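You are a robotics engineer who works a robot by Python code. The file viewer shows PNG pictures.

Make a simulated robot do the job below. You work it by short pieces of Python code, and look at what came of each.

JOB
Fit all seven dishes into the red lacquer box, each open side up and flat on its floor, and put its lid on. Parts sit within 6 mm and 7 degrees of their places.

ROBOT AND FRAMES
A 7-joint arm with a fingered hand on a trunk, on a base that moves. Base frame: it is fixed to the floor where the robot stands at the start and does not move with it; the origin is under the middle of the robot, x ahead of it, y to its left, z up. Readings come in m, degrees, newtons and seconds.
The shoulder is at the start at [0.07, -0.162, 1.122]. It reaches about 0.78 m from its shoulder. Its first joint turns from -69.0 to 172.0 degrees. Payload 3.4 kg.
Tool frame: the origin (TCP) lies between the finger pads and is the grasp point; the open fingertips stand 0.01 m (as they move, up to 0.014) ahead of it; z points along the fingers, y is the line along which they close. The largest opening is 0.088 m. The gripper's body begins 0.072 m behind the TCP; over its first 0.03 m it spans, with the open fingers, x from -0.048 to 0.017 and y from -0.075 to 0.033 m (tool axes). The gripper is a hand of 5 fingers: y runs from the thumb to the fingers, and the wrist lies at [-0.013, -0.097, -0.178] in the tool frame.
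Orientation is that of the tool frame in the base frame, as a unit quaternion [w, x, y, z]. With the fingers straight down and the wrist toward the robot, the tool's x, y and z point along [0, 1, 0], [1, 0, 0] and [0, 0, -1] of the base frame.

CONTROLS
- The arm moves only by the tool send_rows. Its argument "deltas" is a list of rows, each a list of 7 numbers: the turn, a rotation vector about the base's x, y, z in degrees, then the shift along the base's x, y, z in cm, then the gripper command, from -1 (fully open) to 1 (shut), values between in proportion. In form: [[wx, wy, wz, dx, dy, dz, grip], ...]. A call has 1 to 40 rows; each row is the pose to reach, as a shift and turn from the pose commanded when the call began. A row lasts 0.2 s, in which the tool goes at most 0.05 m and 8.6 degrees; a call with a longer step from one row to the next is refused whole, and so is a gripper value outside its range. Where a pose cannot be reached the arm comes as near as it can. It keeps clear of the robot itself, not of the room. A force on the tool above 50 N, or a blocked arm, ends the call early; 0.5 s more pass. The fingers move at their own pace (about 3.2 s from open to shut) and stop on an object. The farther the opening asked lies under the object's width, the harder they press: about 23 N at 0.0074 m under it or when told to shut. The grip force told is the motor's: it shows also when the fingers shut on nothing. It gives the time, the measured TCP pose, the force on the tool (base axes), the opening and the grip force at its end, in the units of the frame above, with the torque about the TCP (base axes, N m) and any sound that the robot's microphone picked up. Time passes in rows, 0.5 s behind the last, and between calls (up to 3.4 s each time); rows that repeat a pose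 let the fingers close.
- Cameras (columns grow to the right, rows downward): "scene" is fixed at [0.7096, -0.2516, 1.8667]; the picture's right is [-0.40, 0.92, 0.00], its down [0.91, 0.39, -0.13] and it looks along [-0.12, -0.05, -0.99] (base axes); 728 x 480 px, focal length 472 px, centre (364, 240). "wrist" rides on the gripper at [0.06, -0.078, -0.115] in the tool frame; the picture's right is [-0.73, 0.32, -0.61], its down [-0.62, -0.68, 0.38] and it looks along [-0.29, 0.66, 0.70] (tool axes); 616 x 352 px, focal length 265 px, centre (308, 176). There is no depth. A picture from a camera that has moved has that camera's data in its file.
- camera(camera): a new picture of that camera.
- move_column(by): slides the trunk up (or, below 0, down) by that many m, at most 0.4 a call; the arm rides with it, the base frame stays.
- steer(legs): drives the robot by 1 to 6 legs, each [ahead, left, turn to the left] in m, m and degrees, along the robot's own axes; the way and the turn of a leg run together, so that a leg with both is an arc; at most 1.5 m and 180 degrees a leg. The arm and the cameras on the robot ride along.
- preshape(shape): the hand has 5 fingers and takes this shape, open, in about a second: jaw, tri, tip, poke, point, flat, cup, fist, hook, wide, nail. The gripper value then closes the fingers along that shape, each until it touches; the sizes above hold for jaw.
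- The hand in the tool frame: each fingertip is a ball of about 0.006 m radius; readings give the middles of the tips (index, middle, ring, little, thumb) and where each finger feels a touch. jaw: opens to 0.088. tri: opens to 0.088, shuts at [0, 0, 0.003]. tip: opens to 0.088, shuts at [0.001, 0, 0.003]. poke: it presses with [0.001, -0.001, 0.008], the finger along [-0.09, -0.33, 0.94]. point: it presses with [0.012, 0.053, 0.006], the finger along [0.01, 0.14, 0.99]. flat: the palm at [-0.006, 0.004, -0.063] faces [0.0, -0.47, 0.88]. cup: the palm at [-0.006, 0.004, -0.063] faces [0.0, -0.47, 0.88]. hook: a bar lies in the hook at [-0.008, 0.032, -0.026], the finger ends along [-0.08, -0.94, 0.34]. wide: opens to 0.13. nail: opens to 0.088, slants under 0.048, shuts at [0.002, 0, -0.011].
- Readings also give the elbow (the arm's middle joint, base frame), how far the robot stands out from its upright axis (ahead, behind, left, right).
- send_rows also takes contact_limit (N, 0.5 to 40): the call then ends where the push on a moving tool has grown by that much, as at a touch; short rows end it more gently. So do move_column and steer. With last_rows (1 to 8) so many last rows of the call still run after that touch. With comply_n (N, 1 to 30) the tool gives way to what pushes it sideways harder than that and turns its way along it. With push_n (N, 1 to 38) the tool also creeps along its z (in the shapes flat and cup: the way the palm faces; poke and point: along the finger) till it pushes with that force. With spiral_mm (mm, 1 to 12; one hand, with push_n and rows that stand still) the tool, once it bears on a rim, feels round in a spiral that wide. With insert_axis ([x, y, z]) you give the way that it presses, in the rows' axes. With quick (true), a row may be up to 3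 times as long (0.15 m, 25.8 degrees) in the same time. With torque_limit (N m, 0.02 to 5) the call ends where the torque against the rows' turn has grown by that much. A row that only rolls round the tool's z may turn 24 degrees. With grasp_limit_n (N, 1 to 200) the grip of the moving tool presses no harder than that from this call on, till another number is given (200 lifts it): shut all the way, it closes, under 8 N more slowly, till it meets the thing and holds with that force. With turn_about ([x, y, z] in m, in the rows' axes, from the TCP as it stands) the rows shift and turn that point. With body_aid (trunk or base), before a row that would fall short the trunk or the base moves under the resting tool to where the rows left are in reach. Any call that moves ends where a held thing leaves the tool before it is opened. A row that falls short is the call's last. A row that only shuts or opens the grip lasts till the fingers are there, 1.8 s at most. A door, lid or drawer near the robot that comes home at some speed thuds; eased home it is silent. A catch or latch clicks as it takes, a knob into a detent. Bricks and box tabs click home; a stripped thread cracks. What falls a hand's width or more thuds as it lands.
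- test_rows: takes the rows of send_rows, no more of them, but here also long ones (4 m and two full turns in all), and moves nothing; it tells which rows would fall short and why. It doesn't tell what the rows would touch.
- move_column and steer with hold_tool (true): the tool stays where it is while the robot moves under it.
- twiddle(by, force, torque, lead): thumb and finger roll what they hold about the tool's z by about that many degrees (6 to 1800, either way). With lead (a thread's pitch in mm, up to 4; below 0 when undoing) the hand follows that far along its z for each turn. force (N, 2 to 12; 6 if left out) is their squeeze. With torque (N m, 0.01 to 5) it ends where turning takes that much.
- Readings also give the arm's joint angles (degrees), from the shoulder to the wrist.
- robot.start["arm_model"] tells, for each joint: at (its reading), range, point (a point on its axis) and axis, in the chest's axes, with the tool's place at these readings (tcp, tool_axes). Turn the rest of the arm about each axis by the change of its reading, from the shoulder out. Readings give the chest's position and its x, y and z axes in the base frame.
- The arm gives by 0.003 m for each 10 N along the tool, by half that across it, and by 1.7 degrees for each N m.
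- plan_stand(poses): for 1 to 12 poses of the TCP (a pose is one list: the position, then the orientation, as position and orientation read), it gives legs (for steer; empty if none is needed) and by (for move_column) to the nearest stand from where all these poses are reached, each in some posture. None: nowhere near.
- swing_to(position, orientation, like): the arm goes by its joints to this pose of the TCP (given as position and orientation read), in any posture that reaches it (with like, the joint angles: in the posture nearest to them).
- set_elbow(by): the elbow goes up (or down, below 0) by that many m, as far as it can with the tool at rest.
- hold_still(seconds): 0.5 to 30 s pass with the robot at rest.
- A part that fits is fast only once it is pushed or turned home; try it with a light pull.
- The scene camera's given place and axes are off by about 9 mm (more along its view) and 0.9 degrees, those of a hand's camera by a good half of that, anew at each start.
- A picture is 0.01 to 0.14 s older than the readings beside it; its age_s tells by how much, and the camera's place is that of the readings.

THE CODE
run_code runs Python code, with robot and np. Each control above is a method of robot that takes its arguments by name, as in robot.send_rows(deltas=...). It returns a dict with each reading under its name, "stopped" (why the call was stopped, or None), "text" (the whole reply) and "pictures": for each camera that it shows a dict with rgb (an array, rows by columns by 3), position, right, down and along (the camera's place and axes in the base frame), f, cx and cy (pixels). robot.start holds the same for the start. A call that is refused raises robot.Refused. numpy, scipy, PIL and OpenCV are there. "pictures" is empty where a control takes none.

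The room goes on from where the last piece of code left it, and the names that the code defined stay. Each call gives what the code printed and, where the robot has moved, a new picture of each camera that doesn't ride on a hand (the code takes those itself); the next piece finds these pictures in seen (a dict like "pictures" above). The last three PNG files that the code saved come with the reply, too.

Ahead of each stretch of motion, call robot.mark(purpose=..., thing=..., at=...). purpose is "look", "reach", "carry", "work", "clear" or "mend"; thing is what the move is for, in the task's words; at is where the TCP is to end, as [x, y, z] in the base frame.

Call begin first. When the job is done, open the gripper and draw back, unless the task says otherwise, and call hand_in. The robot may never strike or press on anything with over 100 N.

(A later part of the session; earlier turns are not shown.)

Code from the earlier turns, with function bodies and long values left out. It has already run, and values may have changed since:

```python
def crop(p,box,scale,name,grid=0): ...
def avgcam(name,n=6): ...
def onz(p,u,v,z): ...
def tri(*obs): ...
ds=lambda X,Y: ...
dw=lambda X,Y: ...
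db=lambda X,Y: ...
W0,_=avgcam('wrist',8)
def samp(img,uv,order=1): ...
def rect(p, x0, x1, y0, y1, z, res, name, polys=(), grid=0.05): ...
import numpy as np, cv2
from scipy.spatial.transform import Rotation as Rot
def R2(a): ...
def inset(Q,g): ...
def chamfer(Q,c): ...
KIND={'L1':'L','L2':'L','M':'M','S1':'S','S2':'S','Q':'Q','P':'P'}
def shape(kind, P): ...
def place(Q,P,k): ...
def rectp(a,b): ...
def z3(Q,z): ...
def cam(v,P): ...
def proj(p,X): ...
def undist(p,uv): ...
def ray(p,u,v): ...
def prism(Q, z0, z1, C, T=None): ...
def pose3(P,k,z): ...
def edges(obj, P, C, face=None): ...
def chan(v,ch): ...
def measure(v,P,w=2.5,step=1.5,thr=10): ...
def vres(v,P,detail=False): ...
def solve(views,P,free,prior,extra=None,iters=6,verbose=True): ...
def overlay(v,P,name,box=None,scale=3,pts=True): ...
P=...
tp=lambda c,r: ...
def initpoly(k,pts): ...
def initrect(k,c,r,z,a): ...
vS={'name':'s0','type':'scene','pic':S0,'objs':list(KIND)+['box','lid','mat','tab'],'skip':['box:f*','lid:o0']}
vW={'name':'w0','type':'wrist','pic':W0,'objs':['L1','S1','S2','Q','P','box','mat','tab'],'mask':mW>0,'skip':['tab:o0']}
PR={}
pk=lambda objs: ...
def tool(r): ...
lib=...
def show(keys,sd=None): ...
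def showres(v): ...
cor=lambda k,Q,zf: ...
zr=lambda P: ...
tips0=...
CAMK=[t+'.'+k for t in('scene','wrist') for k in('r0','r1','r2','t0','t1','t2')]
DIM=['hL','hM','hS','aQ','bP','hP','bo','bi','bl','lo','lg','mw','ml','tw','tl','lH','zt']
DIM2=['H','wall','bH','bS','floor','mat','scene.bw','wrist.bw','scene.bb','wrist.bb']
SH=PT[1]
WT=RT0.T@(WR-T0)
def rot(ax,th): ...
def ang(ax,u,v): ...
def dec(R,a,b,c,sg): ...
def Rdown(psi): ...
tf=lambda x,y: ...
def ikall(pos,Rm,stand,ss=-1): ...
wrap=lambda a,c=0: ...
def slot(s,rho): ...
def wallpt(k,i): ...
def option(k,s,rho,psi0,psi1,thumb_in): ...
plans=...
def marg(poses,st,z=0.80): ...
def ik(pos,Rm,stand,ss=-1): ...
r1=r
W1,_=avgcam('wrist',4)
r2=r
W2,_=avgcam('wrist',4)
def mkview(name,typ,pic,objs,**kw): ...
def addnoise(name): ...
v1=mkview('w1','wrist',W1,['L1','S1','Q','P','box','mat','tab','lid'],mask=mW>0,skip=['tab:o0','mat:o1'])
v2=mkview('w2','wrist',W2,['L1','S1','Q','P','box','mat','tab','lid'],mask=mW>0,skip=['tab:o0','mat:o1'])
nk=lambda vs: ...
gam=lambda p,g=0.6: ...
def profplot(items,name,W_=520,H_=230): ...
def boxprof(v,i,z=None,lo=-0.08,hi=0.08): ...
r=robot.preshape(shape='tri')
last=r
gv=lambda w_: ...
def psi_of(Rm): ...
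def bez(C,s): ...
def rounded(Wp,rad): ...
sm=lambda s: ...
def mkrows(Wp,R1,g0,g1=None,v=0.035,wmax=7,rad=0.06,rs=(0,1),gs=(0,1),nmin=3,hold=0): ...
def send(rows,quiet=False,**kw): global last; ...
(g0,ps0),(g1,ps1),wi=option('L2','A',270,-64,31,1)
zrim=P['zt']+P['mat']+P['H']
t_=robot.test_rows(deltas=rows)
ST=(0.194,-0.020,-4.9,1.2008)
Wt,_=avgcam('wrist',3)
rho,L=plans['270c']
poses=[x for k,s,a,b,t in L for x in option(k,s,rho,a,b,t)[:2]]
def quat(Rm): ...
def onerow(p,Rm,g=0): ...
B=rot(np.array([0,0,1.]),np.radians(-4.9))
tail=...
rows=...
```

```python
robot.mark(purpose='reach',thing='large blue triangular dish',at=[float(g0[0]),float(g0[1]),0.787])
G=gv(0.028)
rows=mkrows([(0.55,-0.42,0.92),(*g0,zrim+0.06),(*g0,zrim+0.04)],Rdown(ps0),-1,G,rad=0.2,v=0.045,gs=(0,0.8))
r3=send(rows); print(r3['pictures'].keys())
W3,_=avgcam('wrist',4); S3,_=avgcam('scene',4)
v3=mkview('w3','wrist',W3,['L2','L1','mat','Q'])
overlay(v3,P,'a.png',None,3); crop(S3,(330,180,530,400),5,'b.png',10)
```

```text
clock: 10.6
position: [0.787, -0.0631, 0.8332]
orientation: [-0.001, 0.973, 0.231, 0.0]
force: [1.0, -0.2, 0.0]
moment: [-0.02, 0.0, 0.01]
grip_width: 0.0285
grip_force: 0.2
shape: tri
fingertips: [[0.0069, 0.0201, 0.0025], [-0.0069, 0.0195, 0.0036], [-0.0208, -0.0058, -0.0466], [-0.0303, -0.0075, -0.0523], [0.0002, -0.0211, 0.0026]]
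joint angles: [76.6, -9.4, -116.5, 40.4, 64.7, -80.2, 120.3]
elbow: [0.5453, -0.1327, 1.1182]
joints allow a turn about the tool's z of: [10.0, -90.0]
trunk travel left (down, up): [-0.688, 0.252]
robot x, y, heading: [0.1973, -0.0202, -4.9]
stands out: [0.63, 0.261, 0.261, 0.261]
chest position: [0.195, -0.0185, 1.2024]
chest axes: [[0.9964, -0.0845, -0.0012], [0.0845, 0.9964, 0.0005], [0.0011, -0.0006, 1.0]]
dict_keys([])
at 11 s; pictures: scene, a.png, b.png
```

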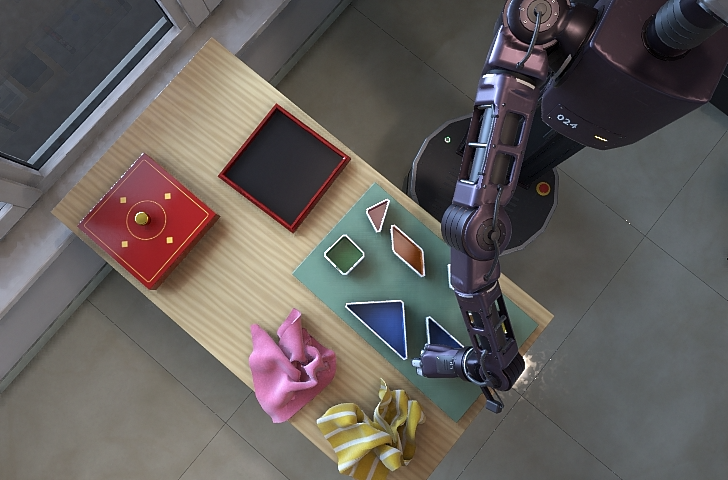

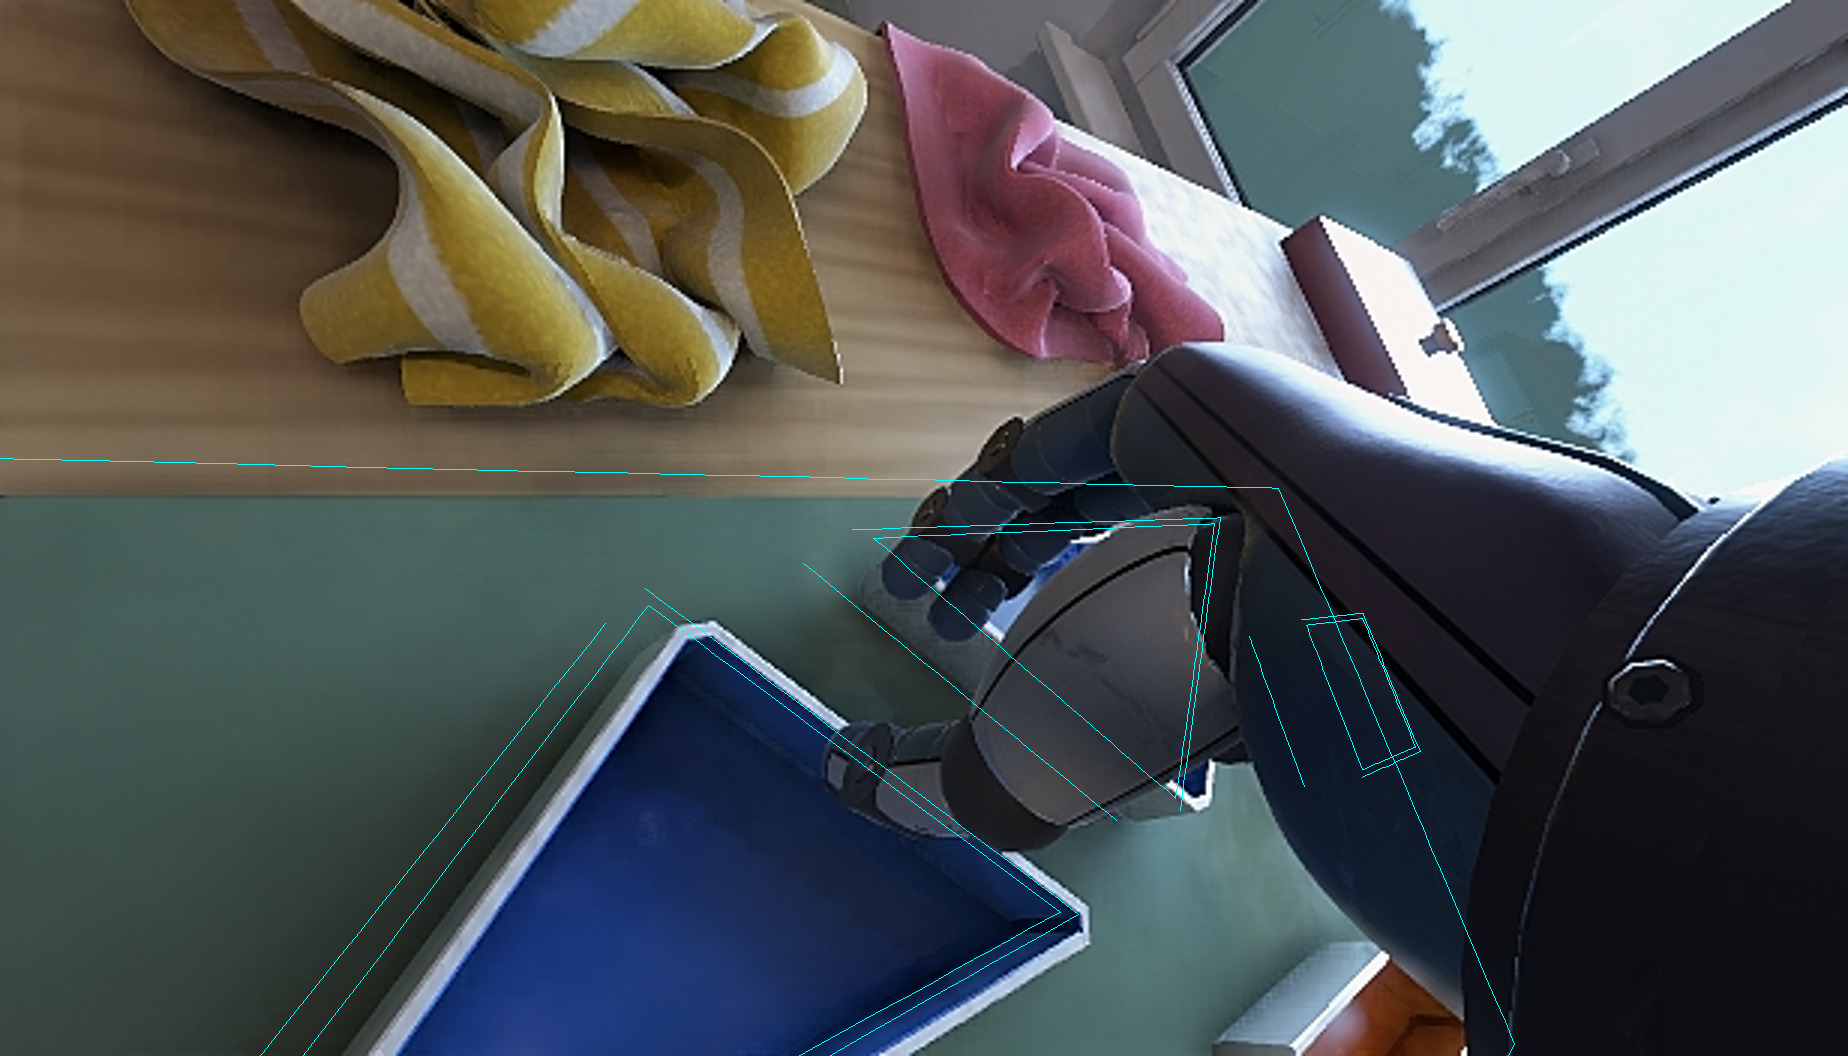

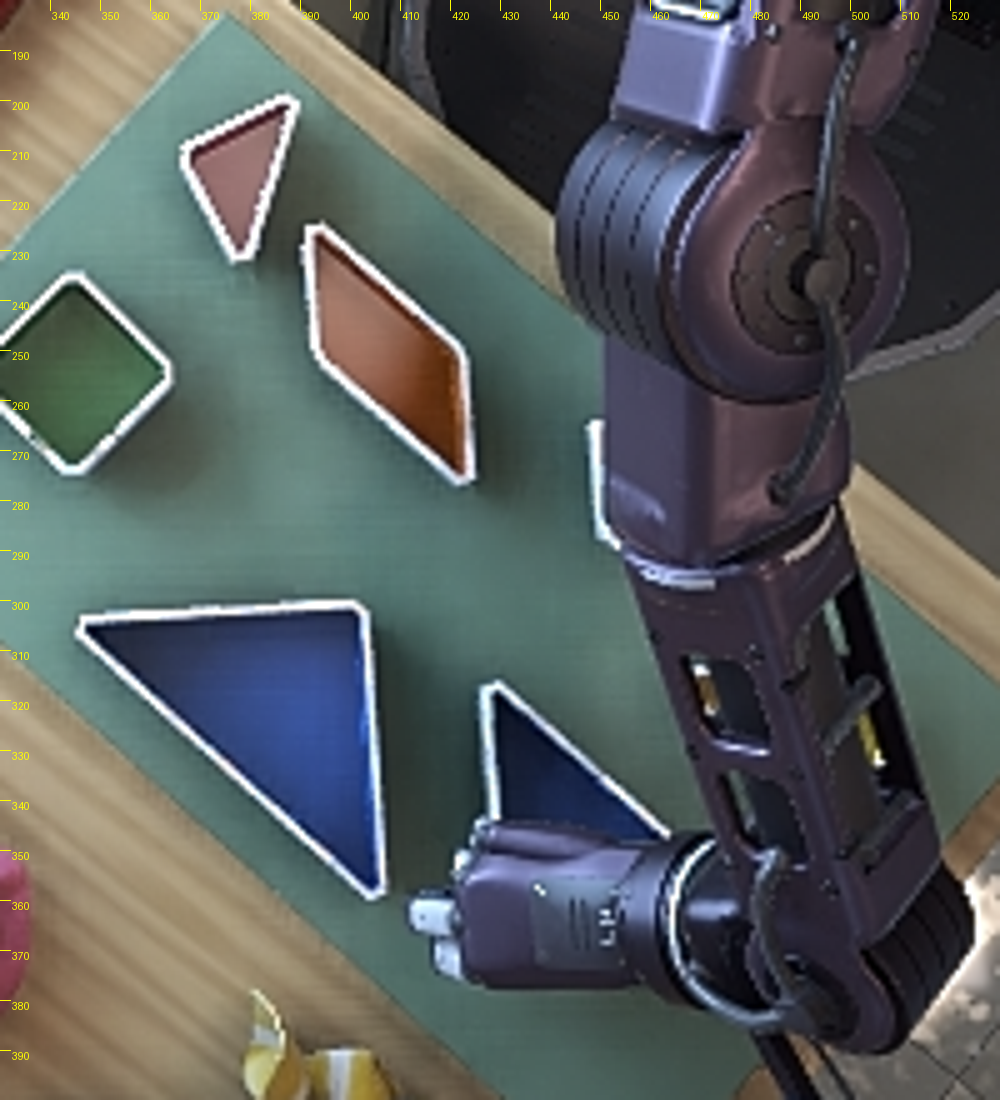

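```python
mT=np.zeros((352,616),np.uint8)
cv2.fillPoly(mT,[np.array([(270,248),(276,235),(300,232),(302,210),(289,196),(292,180),(305,158),(330,135),(380,108),(616,100),(616,352),(490,352),(430,305),(405,262),(350,290),(300,283),(274,270)])],1)
mT=mT>0; v3['mask']=mT; v3['objs']=['L2','mat']
v3['pts']=[(cor('L2',lambda P:(0,P['hL']*2/3-0.0045),zr),(697/3,623/3),1),(cor('L2',lambda P:(P['hL']-0.0105,-P['hL']/3+0.0045),zr),(1089/3,925/3),1),(cor('lid',lambda P:(P['lo']/2,P['lo']/2),lambda P:P['zt']),(1280/3,244/3),1)]
def loose(v,f=30):
    PRx=dict(PR); PRx.update({k:(0,PR[k][1]*f) for k in nk([v])}); return PRx
v3['obs']={}; solve([v3],P,nk([v3]),loose(v3)); v3['pts']=v3['pts'][2:]
for w_ in(5,3,2): measure(v3,P,w=w_); solve([v3],P,nk([v3]),loose(v3),iters=10)
show(nk([v3])); showres(v3)
overlay(v3,P,'a.png',None,3); crop(gam(W3,0.5),(265,160,365,285),9,'b.png',5); crop(gam(W3,0.8),(420,65,505,145),12,'c.png',5)
t,Rm=tool(r3); ft3=np.array(r3['fingertips'])@Rm.T+t
Pz=dict(P,**{k:0 for k in nk([v3])}); print(proj(cam(v3,Pz),ft3),proj(W3,ft3))
```

```text
cost 0.6
cost 134.7
cost 158.4
cost 158.2
w3.r0=1.0238, w3.r1=-0.4544, w3.r2=0.8852, w3.t0=-0.0072, w3.t1=-0.0010, w3.t2=-0.0038
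w3 L2:o0 -0.01/0.21 L2:o1 0.75/0.58 L2:o2 1.19/0.13 L2:i0 0.11/0.70 L2:i1 0.58/0.53 L2:i2 -0.14/0.19 mat:o1 -0.13/0.20 [array([-0.9173,  2.0618])]
[[301.7209 194.1681]
 [315.9738 208.5196]
 [388.9475 235.9878]
 [411.9801 248.1095]
 [284.1026 257.9138]] [[302.6504 197.4845]
 [317.5626 212.1713]
 [395.2271 242.0992]
 [419.7607 254.832 ]
 [284.894  265.0181]]
at 11 s; pictures: a.png, b.png, c.png
```

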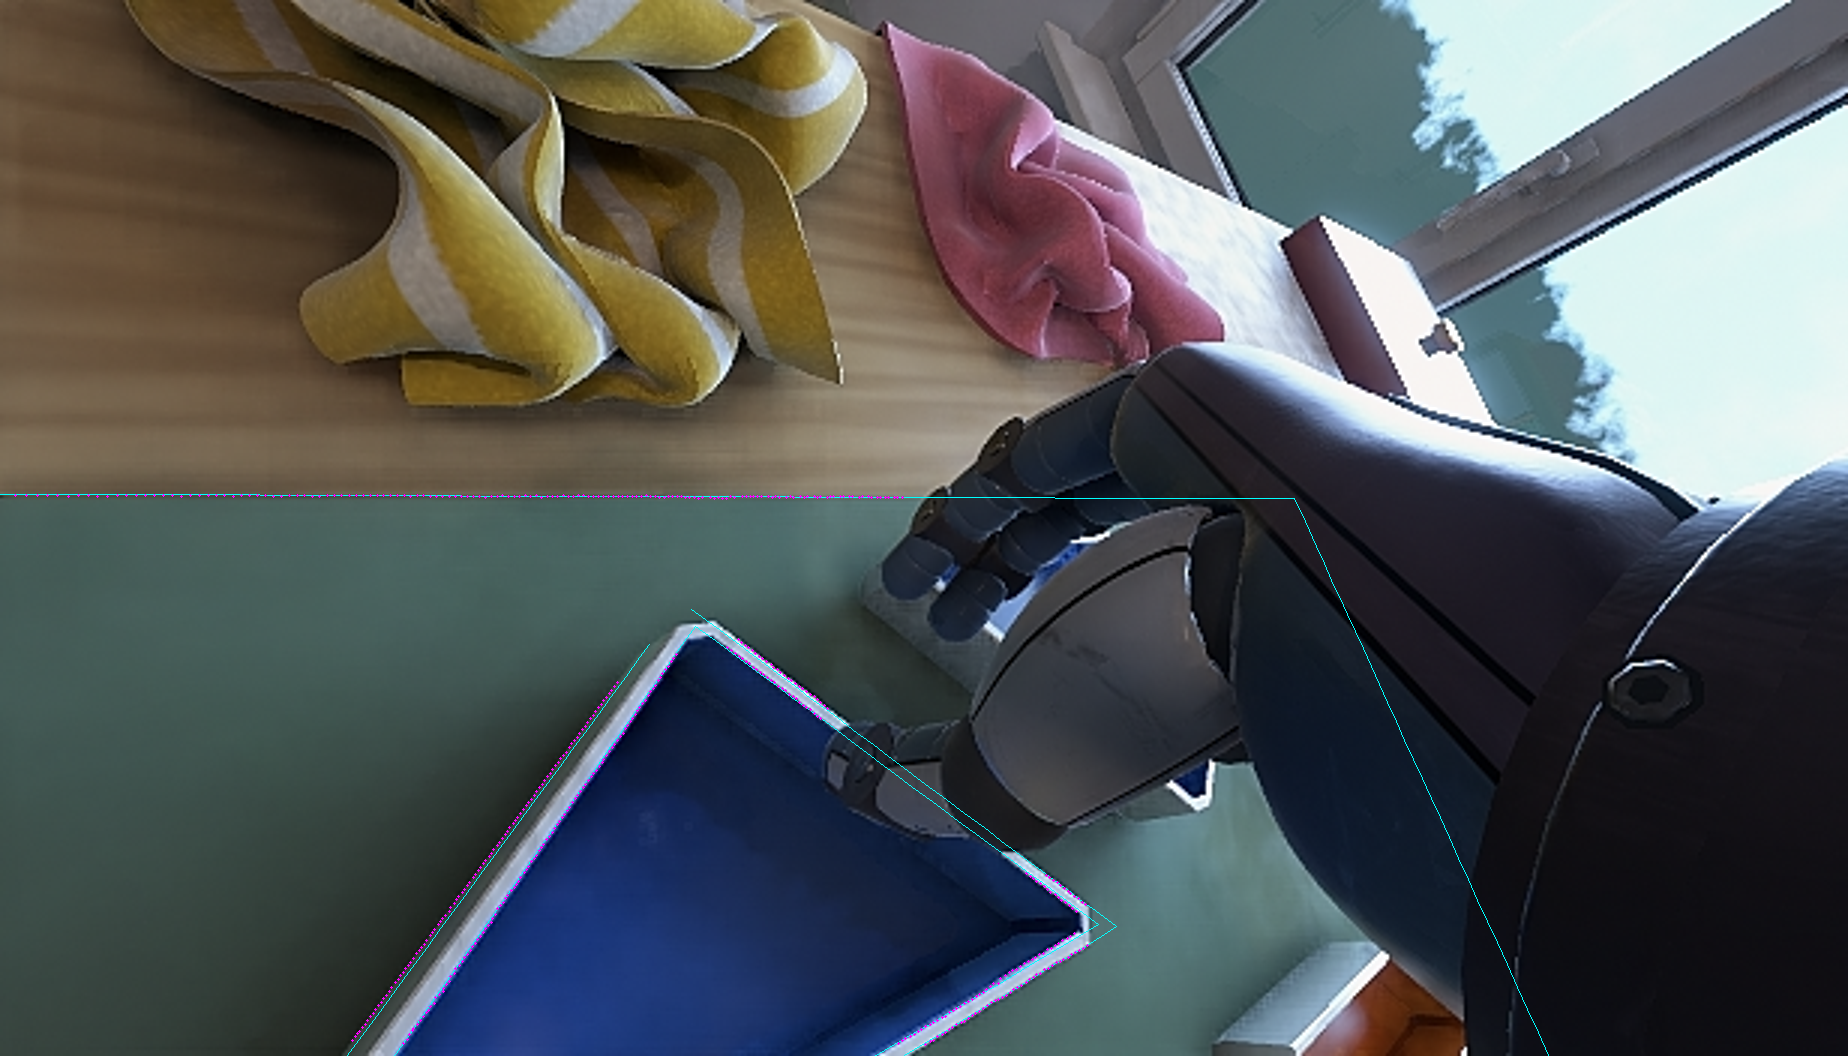

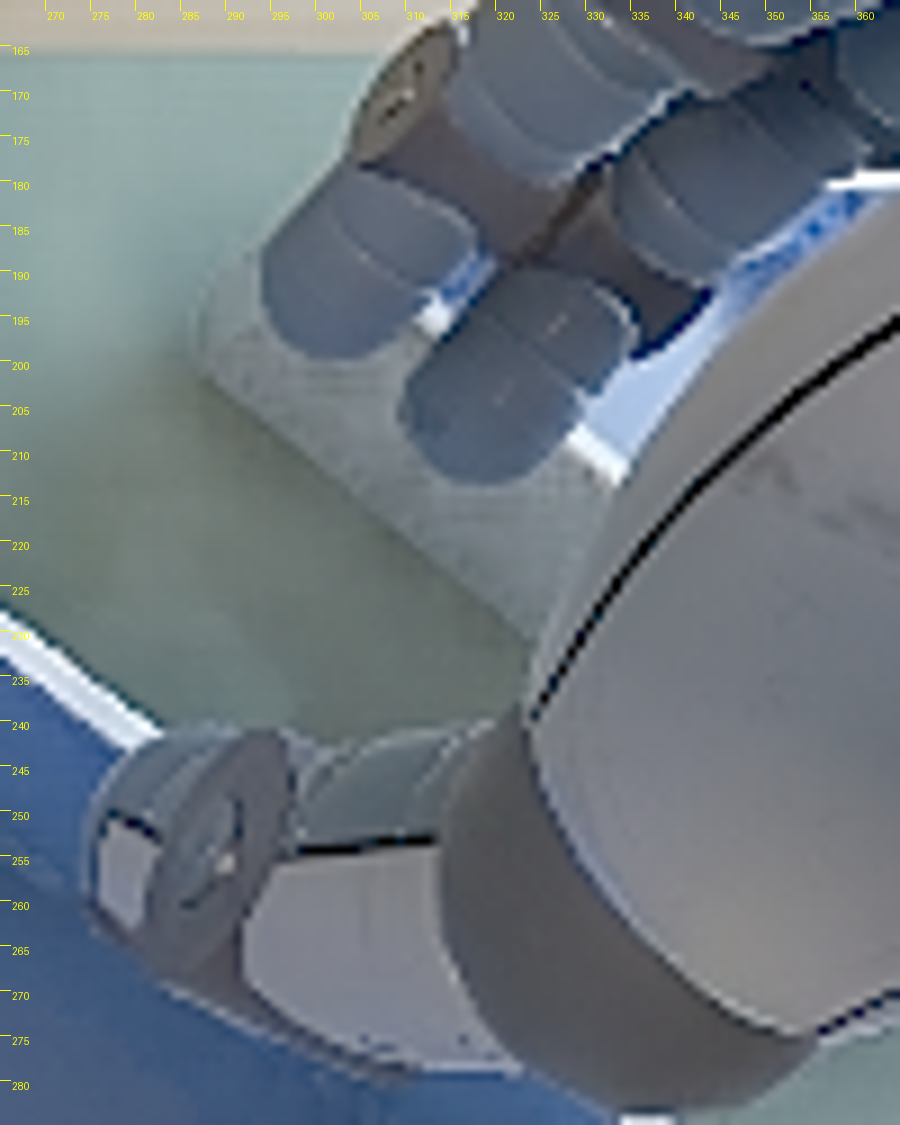

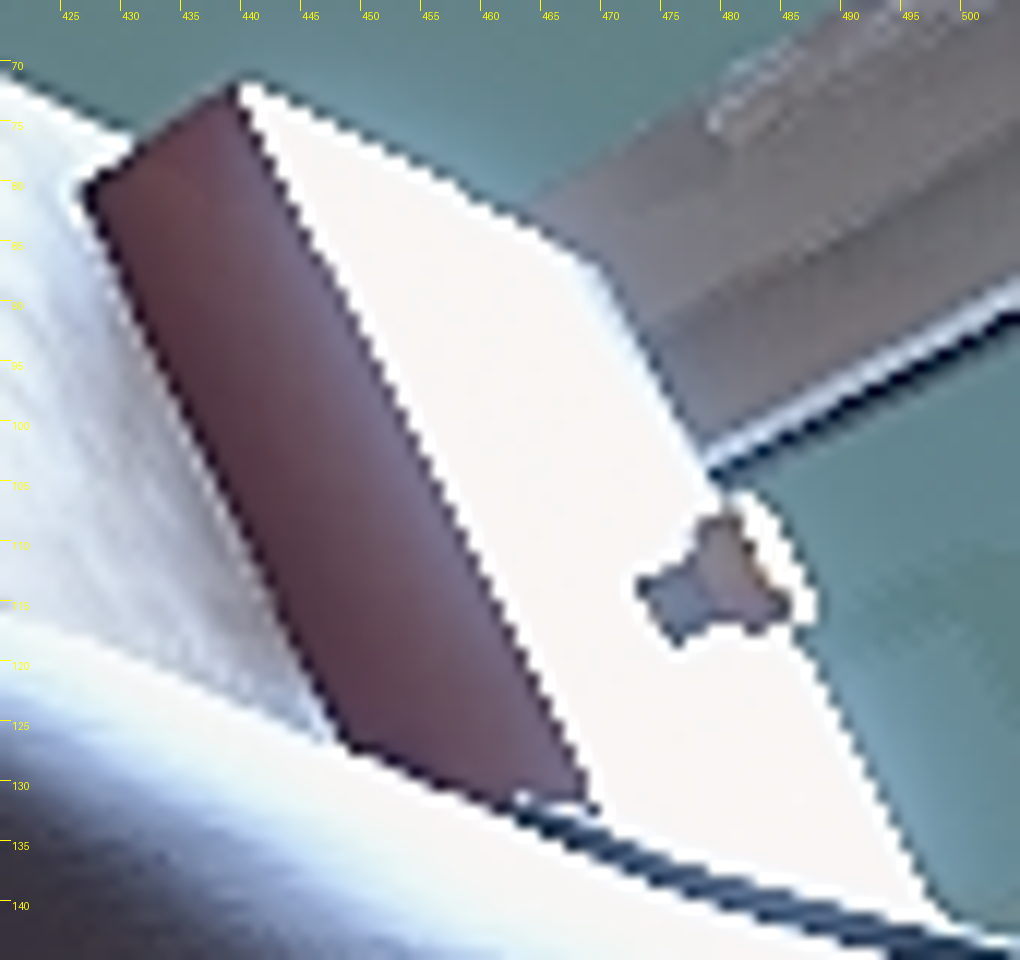

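```python
vW['pts']=[(a,b,3.0) for a,b,c in tips0]; vS['pts']=[(a,b,3.0) for a,b,c in vS['pts']]
lz=lambda P:P['zt']+P['lH']
v3['pts']=[(cor('lid',lambda P:(P['lo']/2,P['lo']/2),lambda P:P['zt']),(426.3,80.8),0.5),(cor('lid',lambda P:(P['lo']/2,P['lo']/2),lz),(439.6,71.6),0.5),(cor('lid',lambda P:(P['lo']/2,-P['lo']/2),lz),(469.5,86.7),0.7)]
v3['skip']=['L2:o2','L1:*']; 
for v in(v1,v2): v['skip']+=['box:i3']; measure(v,P,w=1.5)
vS['skip']+=['lid:o3']; measure(vS,P,w=1.5)
measure(v3,P,w=4); VS=[vS,vW,v1,v2,v3]
PR['mat']=(0.01,0.003)
def gfit(VS,ex=(),n=2,w=1.5):
    for it in range(n):
        sd=solve(VS,P,pk(vS['objs'])+DIM+CAMK+DIM2+nk(VS)+['tab.z']+list(ex),PR,iters=12)
        if it<n-1:
            for v in VS: measure(v,P,w=w)
    return sd
sd=gfit(VS,n=3)
show(sd,sd); showres(v3)
crop(gam(W3,0.7),(110,195,375,352),6,'a.png',10)
```

```text
cost 622.3
cost 625.4
cost 627.8
L1.x=0.7510(0.0008), L1.y=-0.1889(0.0009), L1.a=71.0836(0.1202), L2.x=0.7597(0.0010), L2.y=-0.0267(0.0011), L2.a=-108.9899(0.1105), M.x=0.6691(0.0011), M.y=0.0362(0.0013), M.a=70.9436(0.3156), S1.x=0.5322(0.0007), S1.y=-0.2940(0.0009), S1.a=-174.5626(0.1700), S2.x=0.5971(0.0009), S2.y=-0.0665(0.0012), S2.a=-108.9047(0.3205), Q.x=0.6469(0.0007), Q.y=-0.3288(0.0008), Q.a=-112.1208(0.2192), P.x=0.5832(0.0008), P.y=-0.1998(0.0010), P.a=-108.9758(0.1463), box.x=0.5098(0.0007), box.y=-0.5426(0.0008), box.a=-14.1991(0.1043), lid.x=0.7486(0.0008), lid.y=-0.7762(0.0007), lid.a=-17.0112(0.1287), mat.x=0.6764(0.0008), mat.y=-0.1426(0.0010), mat.a=-18.9767(0.0991), tab.x=0.7039(0.0006), tab.y=-0.4214(0.0008), tab.a=-17.1000(0.1001), hL=0.0983(0.0002), hM=0.0687(0.0004), hS=0.0474(0.0002), aQ=0.0685(0.0002), bP=0.0973(0.0003), hP=0.0480(0.0002), bo=0.2243(0.0005), bi=0.2022(0.0004), bl=0.2123(0.0004), lo=0.2245(0.0006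), lg=0.2020(0.0004), mw=0.2887(0.0005), ml=0.4999(0.0008), tw=0.5711(0.0009), tl=1.0620(0.0017), lH=0.0359(0.0005), zt=0.7640(0.0017), scene.r0=-0.7198(0.0759), scene.r1=0.1612(0.0683), scene.r2=0.5318(0.0969), scene.t0=-0.0045(0.0014), scene.t1=0.0015(0.0016), scene.t2=0.0032(0.0025), wrist.r0=0.0233(0.0736), wrist.r1=-0.0034(0.0635), wrist.r2=-0.3697(0.0821), wrist.t0=-0.0001(0.0010), wrist.t1=0.0006(0.0011), wrist.t2=-0.0108(0.0018), H=0.0257(0.0002), wall=0.0026(0.0001), bH=0.0225(0.0004), bS=0.0119(0.0006), floor=0.0071(0.0004), mat=0.0110(0.0004), scene.bw=0.2359(0.0304), wrist.bw=0.2167(0.0384), scene.bb=0.0858(0.0749), wrist.bb=0.0511(0.0854), w0.r0=0.0602(0.0496), w0.r1=-0.0211(0.0497), w0.r2=0.0094(0.0461), w0.t0=0.0000(0.0004), w0.t1=-0.0006(0.0004), w0.t2=0.0012(0.0004), w1.r0=-0.0074(0.0480), w1.r1=-0.0192(0.0504), w1.r2=-0.0532(0.0454), w1.t0=-0.0002(0.0004), w1.t1=0.0007(0.0004), w1.t2=-0.0000(0.0003), w2.r0=-0.1136(0.0479), w2.r1=0.0567(0.0501), w2.r2=-0.1022(0.0457), w2.t0=0.0002(0.0004), w2.t1=0.0002(0.0004), w2.t2=-0.0009(0.0003), w3.r0=0.0621(0.0624), w3.r1=-0.0166(0.0629), w3.r2=0.1267(0.0604), w3.t0=-0.0000(0.0005), w3.t1=-0.0003(0.0005), w3.t2=-0.0004(0.0004), tab.z=0.7627(0.0018)
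w3 L2:o0 0.09/0.19 L2:o1 0.19/0.15 L2:i0 0.01/0.59 L2:i1 0.01/0.10 L2:i2 0.02/0.20 mat:o1 -0.10/0.17 [array([-0.0425,  0.391 ]), array([0.2554, 0.2765]), array([0.3126, 0.7806])]
at 11 s; pictures: a.png
```

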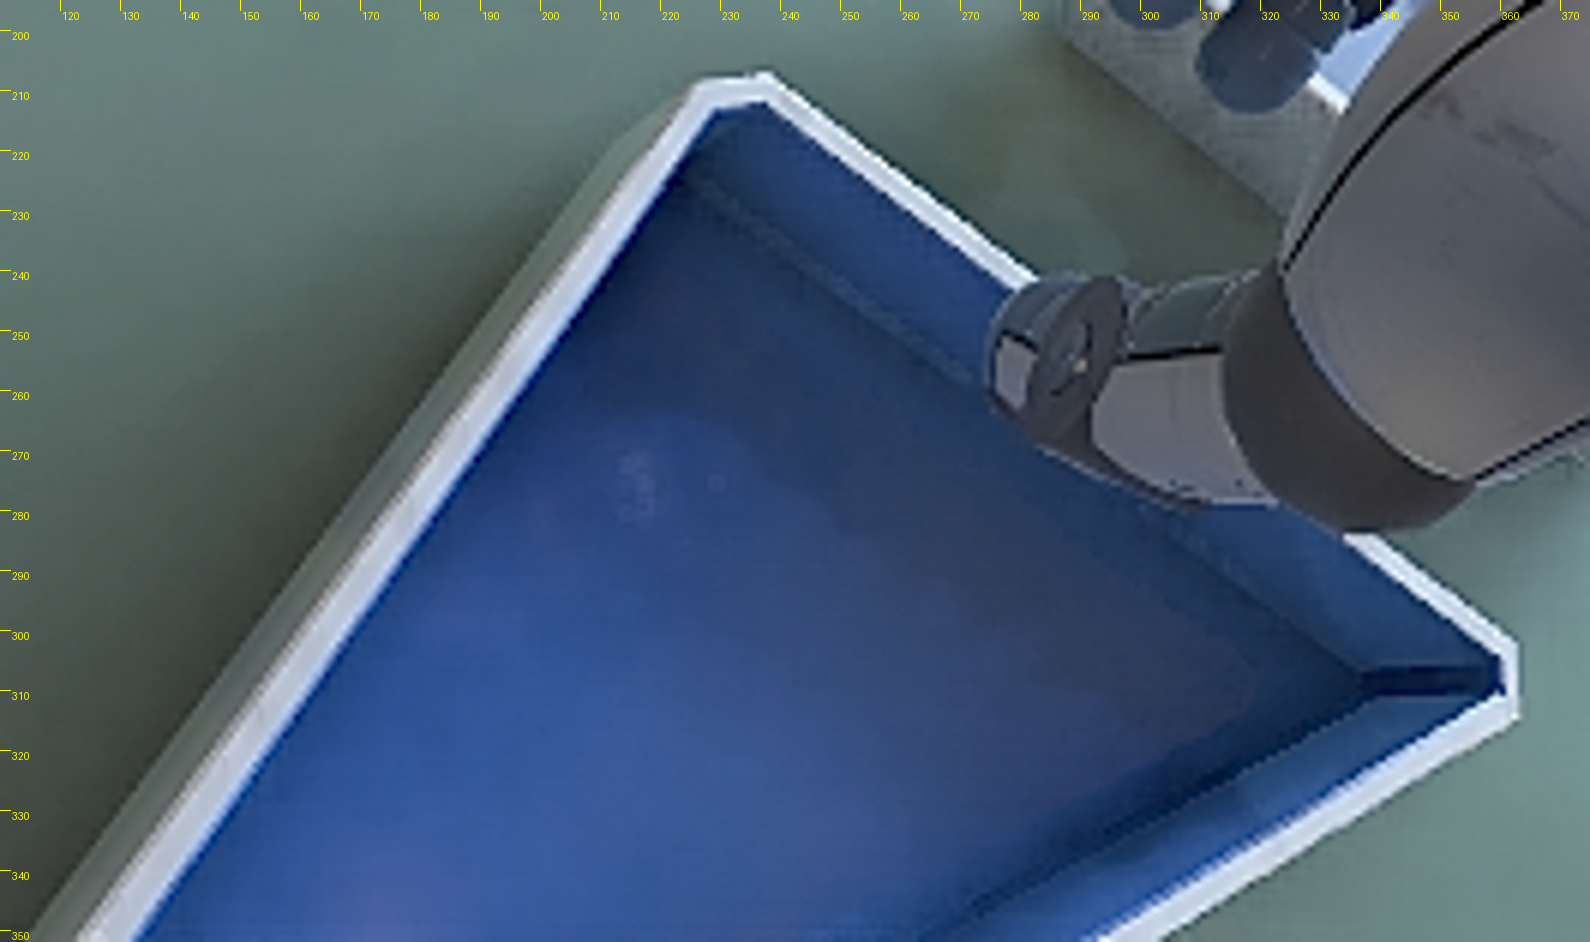

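```python
for r_,W_ in((robot.start,W0),(r1,W1),(r2,W2),(r,Wt),(r3,W3)):
    t,Rm=tool(r_); M=np.stack([W_['right'],W_['down'],W_['along']],1)
    print(t,W_['position'],Rm.T@(W_['position']-t),np.degrees(Rot.from_matrix(Rm.T@M).as_rotvec()))
print([robot.camera(camera='wrist')['pictures']['wrist']['position'] for i in range(3)])
print(g0,zrim+0.04)
```

```text
[ 0.3169 -0.4451  1.0912] [ 0.2392 -0.3864  1.2077] [ 0.0587 -0.0777 -0.1165] [-39.2274  45.6093 136.0559]
[ 0.4739 -0.4887  1.0904] [ 0.4022 -0.424   1.2069] [ 0.0586 -0.0774 -0.1161] [-39.2884  45.9085 135.9345]
[ 0.4733 -0.4894  1.1691] [ 0.4015 -0.4241  1.2851] [ 0.0592 -0.0775 -0.1156] [-39.2389  46.0275 135.9066]
[ 0.4732 -0.4891  1.1696] [ 0.4014 -0.4238  1.2856] [ 0.0592 -0.0775 -0.1156] [-39.2542  46.0256 135.9182]
[ 0.787  -0.0631  0.8332] [0.806  0.0301 0.9487] [ 0.0589 -0.0749 -0.1153] [-39.4004  45.647  136.02  ]
[array([0.806 , 0.0301, 0.9487]), array([0.806 , 0.0301, 0.9487]), array([0.806 , 0.0301, 0.9487])]
[ 0.7861 -0.0656] 0.8329523571398608
at 11 s; pictures: none, as the robot has not moved
```

```python
MT=np.array([0.0595,-0.0777,-0.1154]); MR=Rot.from_rotvec(np.radians([-39.28,45.85,135.96])).as_matrix()
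def camtool(pic):
    M=np.stack([pic['right'],pic['down'],pic['along']],1); U,_,Vt=np.linalg.svd(M); Rm=U@Vt@MR.T; return pic['position']-Rm@MT,Rm
TIPS=[(np.array(robot.start['fingertips'])[[0,1,4]],[(319.3,163.5),(333.2,176.3),(264,311)]),(np.array(r3['fingertips'])[[0,1,4]],[(302.4,191.2),(318.6,204.6),(286.3,252.5)])]
nomcam=dict(rgb=None,position=MT,right=MR[:,0],down=MR[:,1],along=MR[:,2],f=W0['f'],cx=308,cy=176); vN=dict(name='nom',type='wrist',pic=nomcam)
for dz in(0.002,0,-0.002,-0.004):
    print(dz,np.round(np.concatenate([proj(cam(vN,P),X+[0,0,dz])-uv for X,uv in TIPS]).ravel(),1))
print(camtool(W3)[0],psi_of(camtool(W3)[1]),camtool(W3)[1][:,2])
(g0,ps0),(g1,ps1),wi=option('L2','A',270,-64,31,1); print(g0,ps0,zr(P))
```

```text
0.002 [ 0.1  4.3 -1.8  3.   3.7 -4.   0.9  3.3 -1.6  3.6  0.7  2.3]
0 [ 1.9  3.2  0.   2.   5.8 -4.2  2.8  2.2  0.3  2.7  2.7  1.7]
-0.002 [ 3.7  2.   1.8  1.   7.9 -4.4  4.7  1.2  2.2  1.8  4.8  1.1]
-0.004 [ 5.5  0.9  3.7 -0.1 10.1 -4.5  6.5  0.1  4.2  0.8  6.8  0.4]
[ 0.7873 -0.0657  0.8331] -63.38390133273615 [-0.003  0.003 -1.   ]
[ 0.7794 -0.0671] -63.98985797436916 0.8006925037384192
at 11 s; pictures: none, as the robot has not moved
```

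```python
CUR=list(camtool(W3))
def mkrows(Wp,R1,g0,g1=None,v=0.035,wmax=7,rad=0.06,rs=(0,1),gs=(0,1),nmin=3,hold=0):
    p0,R0=CUR; pts=rounded([p0]+list(Wp),rad); d=np.r_[0,np.cumsum(np.linalg.norm(np.diff(pts,axis=0),axis=1))]
    rv=np.degrees(Rot.from_matrix(R1@R0.T).as_rotvec()) if R1 is not None else np.zeros(3)
    g1=g0 if g1 is None else g1
    for n in range(nmin,41):
        s=sm(np.arange(n+1)/n); X=np.stack([np.interp(s*d[-1],d,pts[:,k]) for k in range(3)],1)-p0
        a=s if rs==(0,1) else 0.5*sm((s-rs[0])/(rs[1]-rs[0]))+0.5*np.clip((s-rs[0])/(rs[1]-rs[0]),0,1); Wv=a[:,None]*rv
        if np.linalg.norm(np.diff(X,axis=0),axis=1).max()<=v and np.linalg.norm(np.diff(Wv,axis=0),axis=1).max()<=wmax: break
    G=g0+(g1-g0)*np.clip((np.arange(n+1)/n-gs[0])/(gs[1]-gs[0]),0,1)
    rows=np.concatenate([Wv,X*100,G[:,None]],1)[1:].tolist()
    return rows+[rows[-1]]*hold
def send(rows,**kw):
    global last
    last=robot.send_rows(deltas=rows,**kw)
    print('\n'.join(l for l in last['text'].split('\n') if not l.startswith(('trunk','robot x','stands','chest axes','shape','elbow','joints allow'))),'| stopped:',last['stopped'])
    CUR[:]=camtool(robot.camera(camera='wrist')['pictures']['wrist']); print('CUR',CUR[0],round(psi_of(CUR[1]),2),CUR[1][:,2]); print()
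    return last
rows=mkrows([(*g0,0.818),(*g0,zr(P)-0.009)],Rdown(ps0),G,v=0.012,rad=0.01)
r4=send(rows,contact_limit=5)
W4,_=avgcam('wrist',4); v4=mkview('w4','wrist',W4,['L2','mat'],mask=mT,skip=['L2:o2'])
measure(v4,P,w=3); showres(v4); overlay(v4,P,'a.png',None,3)
```

```text
clock: 12.9
position: [0.7782, -0.0645, 0.7934]
orientation: [0.002, 0.975, 0.222, -0.001]
force: [-0.6, 1.0, 0.1]
moment: [-0.01, 0.0, -0.01]
grip_width: 0.0285
grip_force: 0.0
fingertips: [[0.0069, 0.0201, 0.0025], [-0.0069, 0.0195, 0.0036], [-0.0208, -0.0058, -0.0466], [-0.0303, -0.0075, -0.0523], [0.0002, -0.0211, 0.0026]]
joint angles: [68.2, -11.9, -109.4, 31.4, 54.5, -79.0, 117.9]
chest position: [0.1951, -0.0185, 1.2035] | stopped: None
CUR [ 0.7776 -0.0653  0.7937] -64.44 [-0.0044 -0.0034 -1.    ]

w4 L2:o0 -0.72/1.40 L2:o1 -0.92/0.15 L2:i0 1.92/0.18 L2:i1 -0.68/0.08 L2:i2 -0.88/0.31 mat:o1 -2.15/0.40 []
at 13 s; pictures: scene, a.png
```

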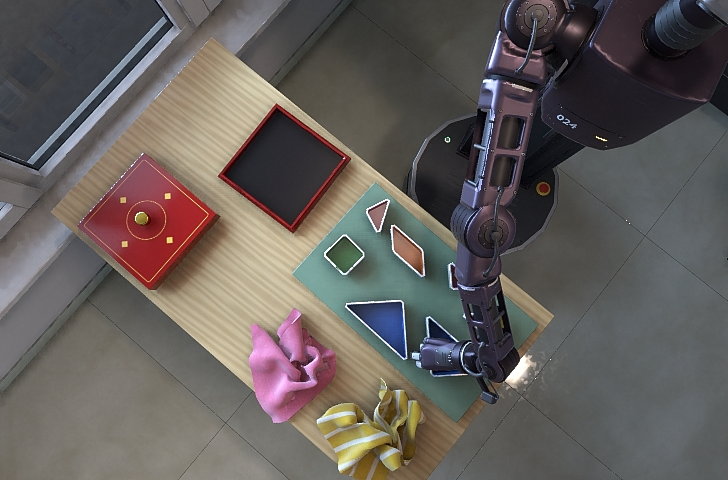

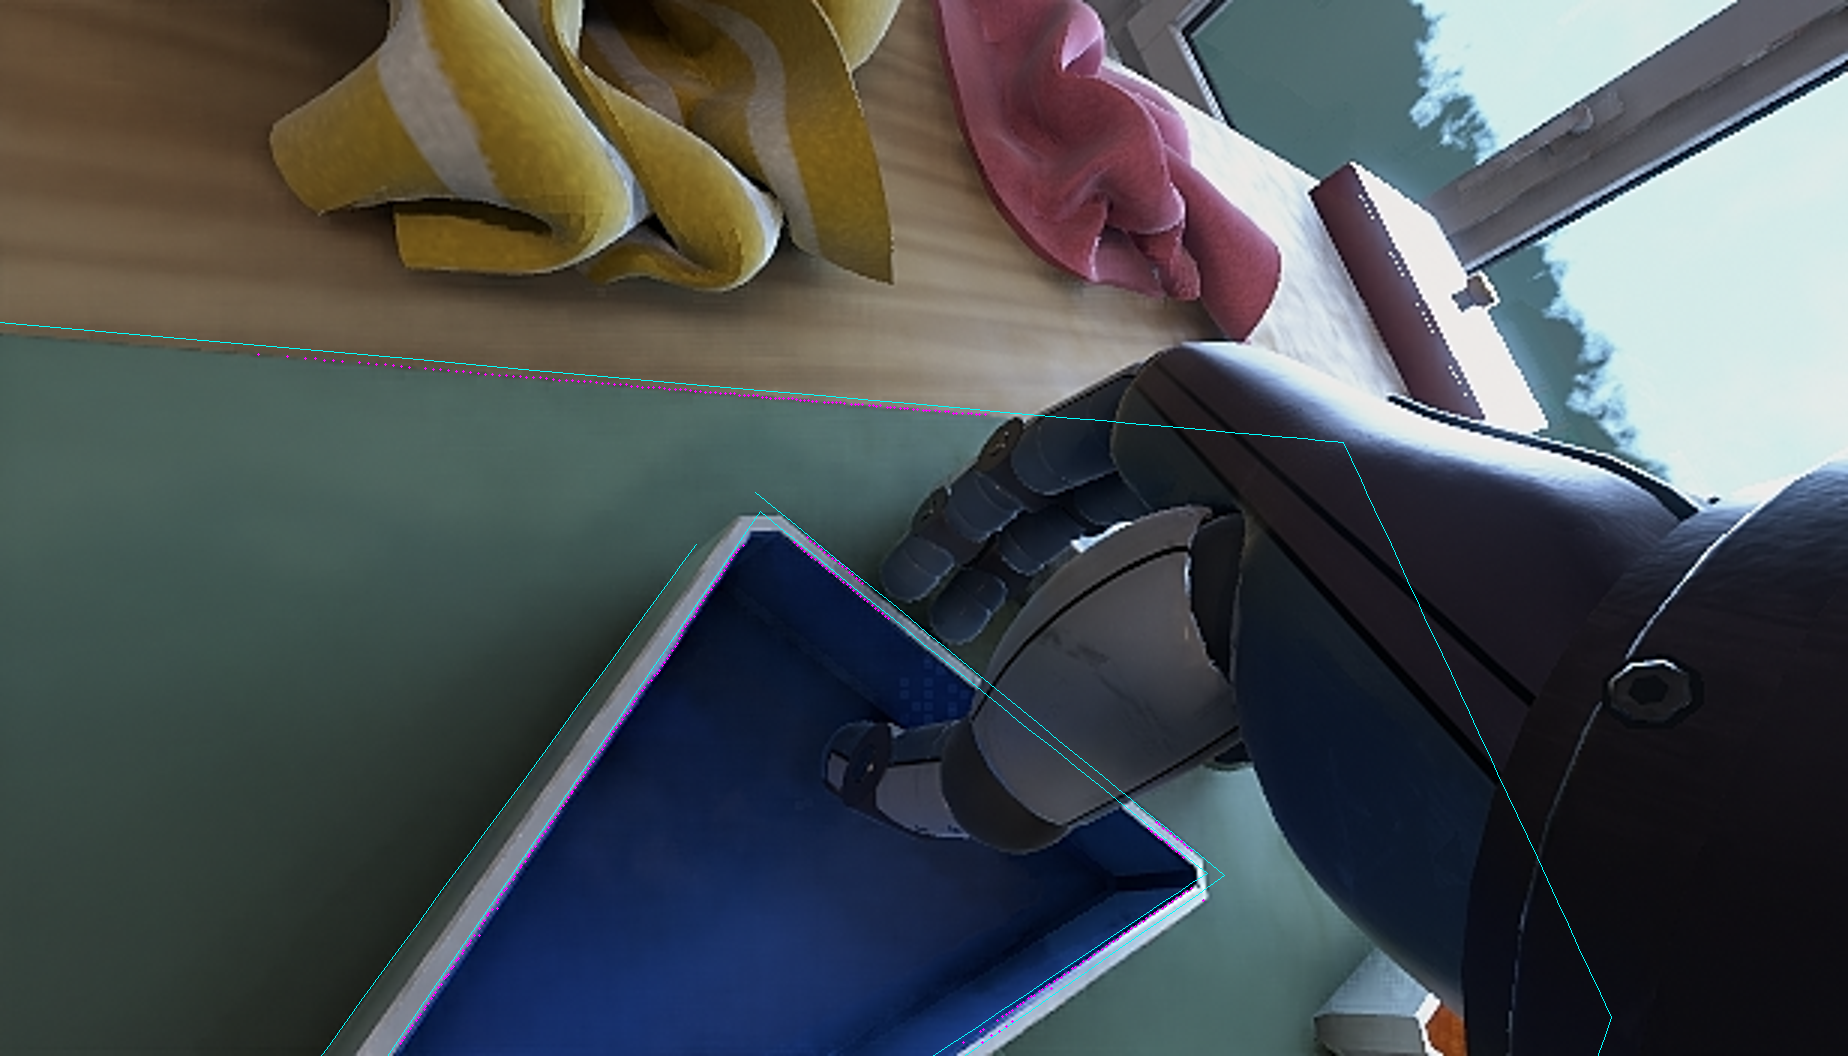

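```python
old=lib[lib.index("        add('o',Q,-P['H'],0,Rm,t,'min'"):lib.index("        add('i',inset(Q,P['wall'])")]
lib=lib.replace(old,"""        bv=P['bev']
        add('o',Q,-P['H']+P['bev2'],-bv,Rm,t,'min',-1,0.012,('bw',1))
        add('p',inset(Q,bv),0,0,Rm,t,'min',-1,0.011,('bw',1),only=False)
        if face is None:
            Cl=Rm.T@(C-t)
            for i,(a,b,f) in enumerate(prism(Q,0,0,Cl)):
                n=np.array([b[1]-a[1],a[0]-b[0]]); n=n/np.linalg.norm(n); tn=(Cl[:2]-a)@n/Cl[2]
                if not f: del E[obj+(':o%d' if tn<-1 else ':p%d')%i]
                elif tn<0.25 and Cl[2]<0.3: del E[obj+':o%d'%i]
""")
open('lib.py','w').write(lib); exec(lib)
P.update(bev=0.001,bev2=0.001,wall=0.003); PR.update(bev=(0.001,0.0005),bev2=(0.001,0.001),wall=(0.0033,0.001)); DIM2+=['bev']
def addnoise(name):
    for i in range(3):
        P.setdefault(name+'.r%d'%i,0.);P.setdefault(name+'.t%d'%i,0.);PR[name+'.r%d'%i]=(0,0.18);PR[name+'.t%d'%i]=(0,0.0009)
for n in('w0','w1','w2','w3','w4'): addnoise(n)
vW['pts']=[]; vN.update(objs=[],obs={},pts=[((lambda P,X=X:X+[0,0,P['tipdz']]),uv,2.0) for A,B in TIPS for X,uv in zip(A,B)]); vN['pts'].pop(2); P['tipdz']=0.; PR['tipdz']=(0,0.0015); DIM2+=['tipdz']
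nomcam['rgb']=W0['rgb']
v4['pts']=[(cor('lid',lambda P:(P['lo']/2,P['lo']/2),lambda P:P['zt']),(1308/3,193/3),0.7),(cor('lid',lambda P:(P['lo']/2,P['lo']/2),lz),(1349/3,161/3),0.7)]
for w_ in(3,2): solve([v4],P,nk([v4]),loose(v4,3)); measure(v4,P,w=w_)
VS=[vS,vW,v1,v2,v3,v4,vN]
for v in VS: measure(v,P,w=1.5)
sd=gfit(VS,n=3); show(sd,sd); showres(v3); showres(v4); showres(vN)
def truetool(v):
    # tool pose that goes with the fitted view
    c=cam(v,P); n=cam(vN,P); Mc=np.stack([c['right'],c['down'],c['along']],1); Mn=np.stack([n['right'],n['down'],n['along']],1)
    Rm=Mc@Mn.T; return c['position']-Rm@n['position'],Rm
t,Rm=truetool(v4); (g0,ps0),(g1,ps1),wi=option('L2','A',270,-64,31,1)
print(t,psi_of(Rm),'wall in tool',Rm.T@(np.r_[g0,zr(P)]-t),ps0)
```

```text
cost 140.0
cost 106.4
cost 665.0
cost 660.4
cost 665.5
L1.x=0.7499(0.0007), L1.y=-0.1883(0.0011), L1.a=71.1510(0.1190), L2.x=0.7584(0.0009), L2.y=-0.0261(0.0013), L2.a=-108.9697(0.1004), M.x=0.6677(0.0010), M.y=0.0367(0.0014), M.a=71.0018(0.3177), S1.x=0.5309(0.0007), S1.y=-0.2940(0.0010), S1.a=-174.4934(0.1685), S2.x=0.5957(0.0009), S2.y=-0.0661(0.0013), S2.a=-108.8499(0.3187), Q.x=0.6459(0.0006), Q.y=-0.3287(0.0009), Q.a=-112.0646(0.2198), P.x=0.5819(0.0007), P.y=-0.1996(0.0011), P.a=-108.8945(0.1447), box.x=0.5089(0.0008), box.y=-0.5429(0.0009), box.a=-14.1222(0.1022), lid.x=0.7483(0.0008), lid.y=-0.7765(0.0009), lid.a=-16.9467(0.1268), mat.x=0.6754(0.0008), mat.y=-0.1421(0.0011), mat.a=-18.8976(0.0955), tab.x=0.7031(0.0006), tab.y=-0.4214(0.0009), tab.a=-17.0303(0.0980), hL=0.0983(0.0003), hM=0.0688(0.0004), hS=0.0475(0.0002), aQ=0.0685(0.0002), bP=0.0975(0.0004), hP=0.0480(0.0002), bo=0.2247(0.0005), bi=0.2024(0.0004), bl=0.2126(0.0005), lo=0.2250(0.0007), lg=0.2024(0.0005), mw=0.2896(0.0006), ml=0.5010(0.0010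), tw=0.5717(0.0011), tl=1.0632(0.0021), lH=0.0358(0.0005), zt=0.7650(0.0017), scene.r0=-0.7429(0.0755), scene.r1=0.1114(0.0686), scene.r2=0.4655(0.0947), scene.t0=-0.0030(0.0015), scene.t1=-0.0000(0.0016), scene.t2=0.0013(0.0028), wrist.r0=0.1439(0.1040), wrist.r1=-0.0495(0.0931), wrist.r2=-0.3347(0.1037), wrist.t0=0.0008(0.0010), wrist.t1=0.0020(0.0009), wrist.t2=-0.0121(0.0019), H=0.0271(0.0002), wall=0.0028(0.0001), bH=0.0223(0.0004), bS=0.0117(0.0006), floor=0.0067(0.0005), mat=0.0093(0.0004), scene.bw=0.1818(0.0288), wrist.bw=0.1114(0.0356), scene.bb=0.0653(0.0752), wrist.bb=0.0296(0.0859), bev=-0.0005(0.0001), tipdz=-0.0000(0.0014), w0.r0=0.0704(0.0898), w0.r1=-0.0050(0.0884), w0.r2=-0.0517(0.0847), w0.t0=-0.0004(0.0006), w0.t1=-0.0003(0.0006), w0.t2=0.0013(0.0006), w1.r0=-0.0340(0.0861), w1.r1=0.0208(0.0888), w1.r2=-0.1219(0.0847), w1.t0=-0.0006(0.0006), w1.t1=0.0004(0.0005), w1.t2=-0.0004(0.0005), w2.r0=-0.1577(0.0859), w2.r1=0.1070(0.0885), w2.r2=-0.1867(0.0849), w2.t0=-0.0002(0.0006), w2.t1=-0.0003(0.0006), w2.t2=-0.0015(0.0005), w3.r0=0.0305(0.0987), w3.r1=0.0144(0.1000), w3.r2=0.0908(0.0952), w3.t0=-0.0001(0.0006), w3.t1=-0.0004(0.0006), w3.t2=-0.0004(0.0005), w4.r0=0.2562(0.0967), w4.r1=-0.2280(0.1007), w4.r2=0.1875(0.0930), w4.t0=0.0005(0.0006), w4.t1=-0.0002(0.0006), w4.t2=0.0006(0.0005), tab.z=0.7637(0.0019)
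w3 L2:o0 -0.02/0.19 L2:o1 -0.13/0.11 L2:i0 0.25/0.65 L2:i1 0.15/0.09 L2:i2 0.02/0.20 mat:o1 -0.00/0.17 [array([-0.1923,  0.2823]), array([0.0443, 0.1844]), array([0.1503, 0.7267])]
w4 L2:o0 0.50/0.30 L2:o1 -0.32/0.17 L2:i0 -0.34/0.15 L2:i1 0.67/0.26 L2:i2 0.03/0.31 mat:o1 -0.09/0.13 [array([-0.3568,  0.6628]), array([0.4642, 0.9375])]
nom  [array([0.8189, 1.9165]), array([-1.1108,  0.699 ]), array([1.6762, 0.6176]), array([-0.8858,  1.0005]), array([ 1.5546, -0.742 ])]
[ 0.7785 -0.0659  0.7935] -64.32350528146381 wall in tool [-0.0006  0.0003 -0.0079] -63.96974563862
at 13 s; pictures: none, as the robot has not moved
```

```python
def dishprof(v,obj,i,lo=0.15,hi=0.85,rng=(-12,10)):
    c=cam(v,P); zb=P['zt']+(P['floor'] if obj.endswith('@box') else P['mat']); Rm,t=pose3(P,obj,zb+P['H']); Q=shape(KIND[obj.split('@')[0]],P); a,b=np.r_[Q[i],0],np.r_[Q[(i+1)%len(Q)],0]
    e=(b-a)/np.linalg.norm(b-a); n=np.array([e[1],-e[0],0]); xs=np.arange(*rng,0.05); ss=np.linspace(lo,hi,150)
    X=(xs[None,:,None]/1000*n+ss[:,None,None]*(b-a)+a)@Rm.T+t; uv=proj(c,X); Hh,Ww=c['rgb'].shape[:2]
    ok=((uv[...,0]>1)&(uv[...,0]<Ww-1)&(uv[...,1]>1)&(uv[...,1]<Hh-1)).all(1); uv=uv[ok]
    if v.get('mask') is not None and len(uv): uv=uv[~v['mask'][uv[...,1].astype(int),uv[...,0].astype(int)].any(1)]
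    if len(uv)<3: return None
    Cl=Rm.T@(c['position']-t); tan=((Cl-a)@n)/Cl[2]
    return ('%s %s edge %d tan %.3f px/mm %.2f'%(v['name'],obj,i,tan,np.linalg.norm(uv[:,0]-uv[:,-1],axis=1).mean()/(rng[1]-rng[0])),xs,samp(c['rgb'],uv,3).mean(0)*0.85)
profplot([x for v,o in((v3,'L2'),(v4,'L2'),(vS,'L1'),(v1,'Q')) for i in range(3) for x in [dishprof(v,o,i)] if x],'a.png')
crop(gam(W4,0.7),(200,160,290,230),16,'b.png',5); crop(gam(W4,0.7),(340,255,420,335),14,'c.png',5)
```

```text
at 13 s; pictures: a.png, b.png, c.png
```

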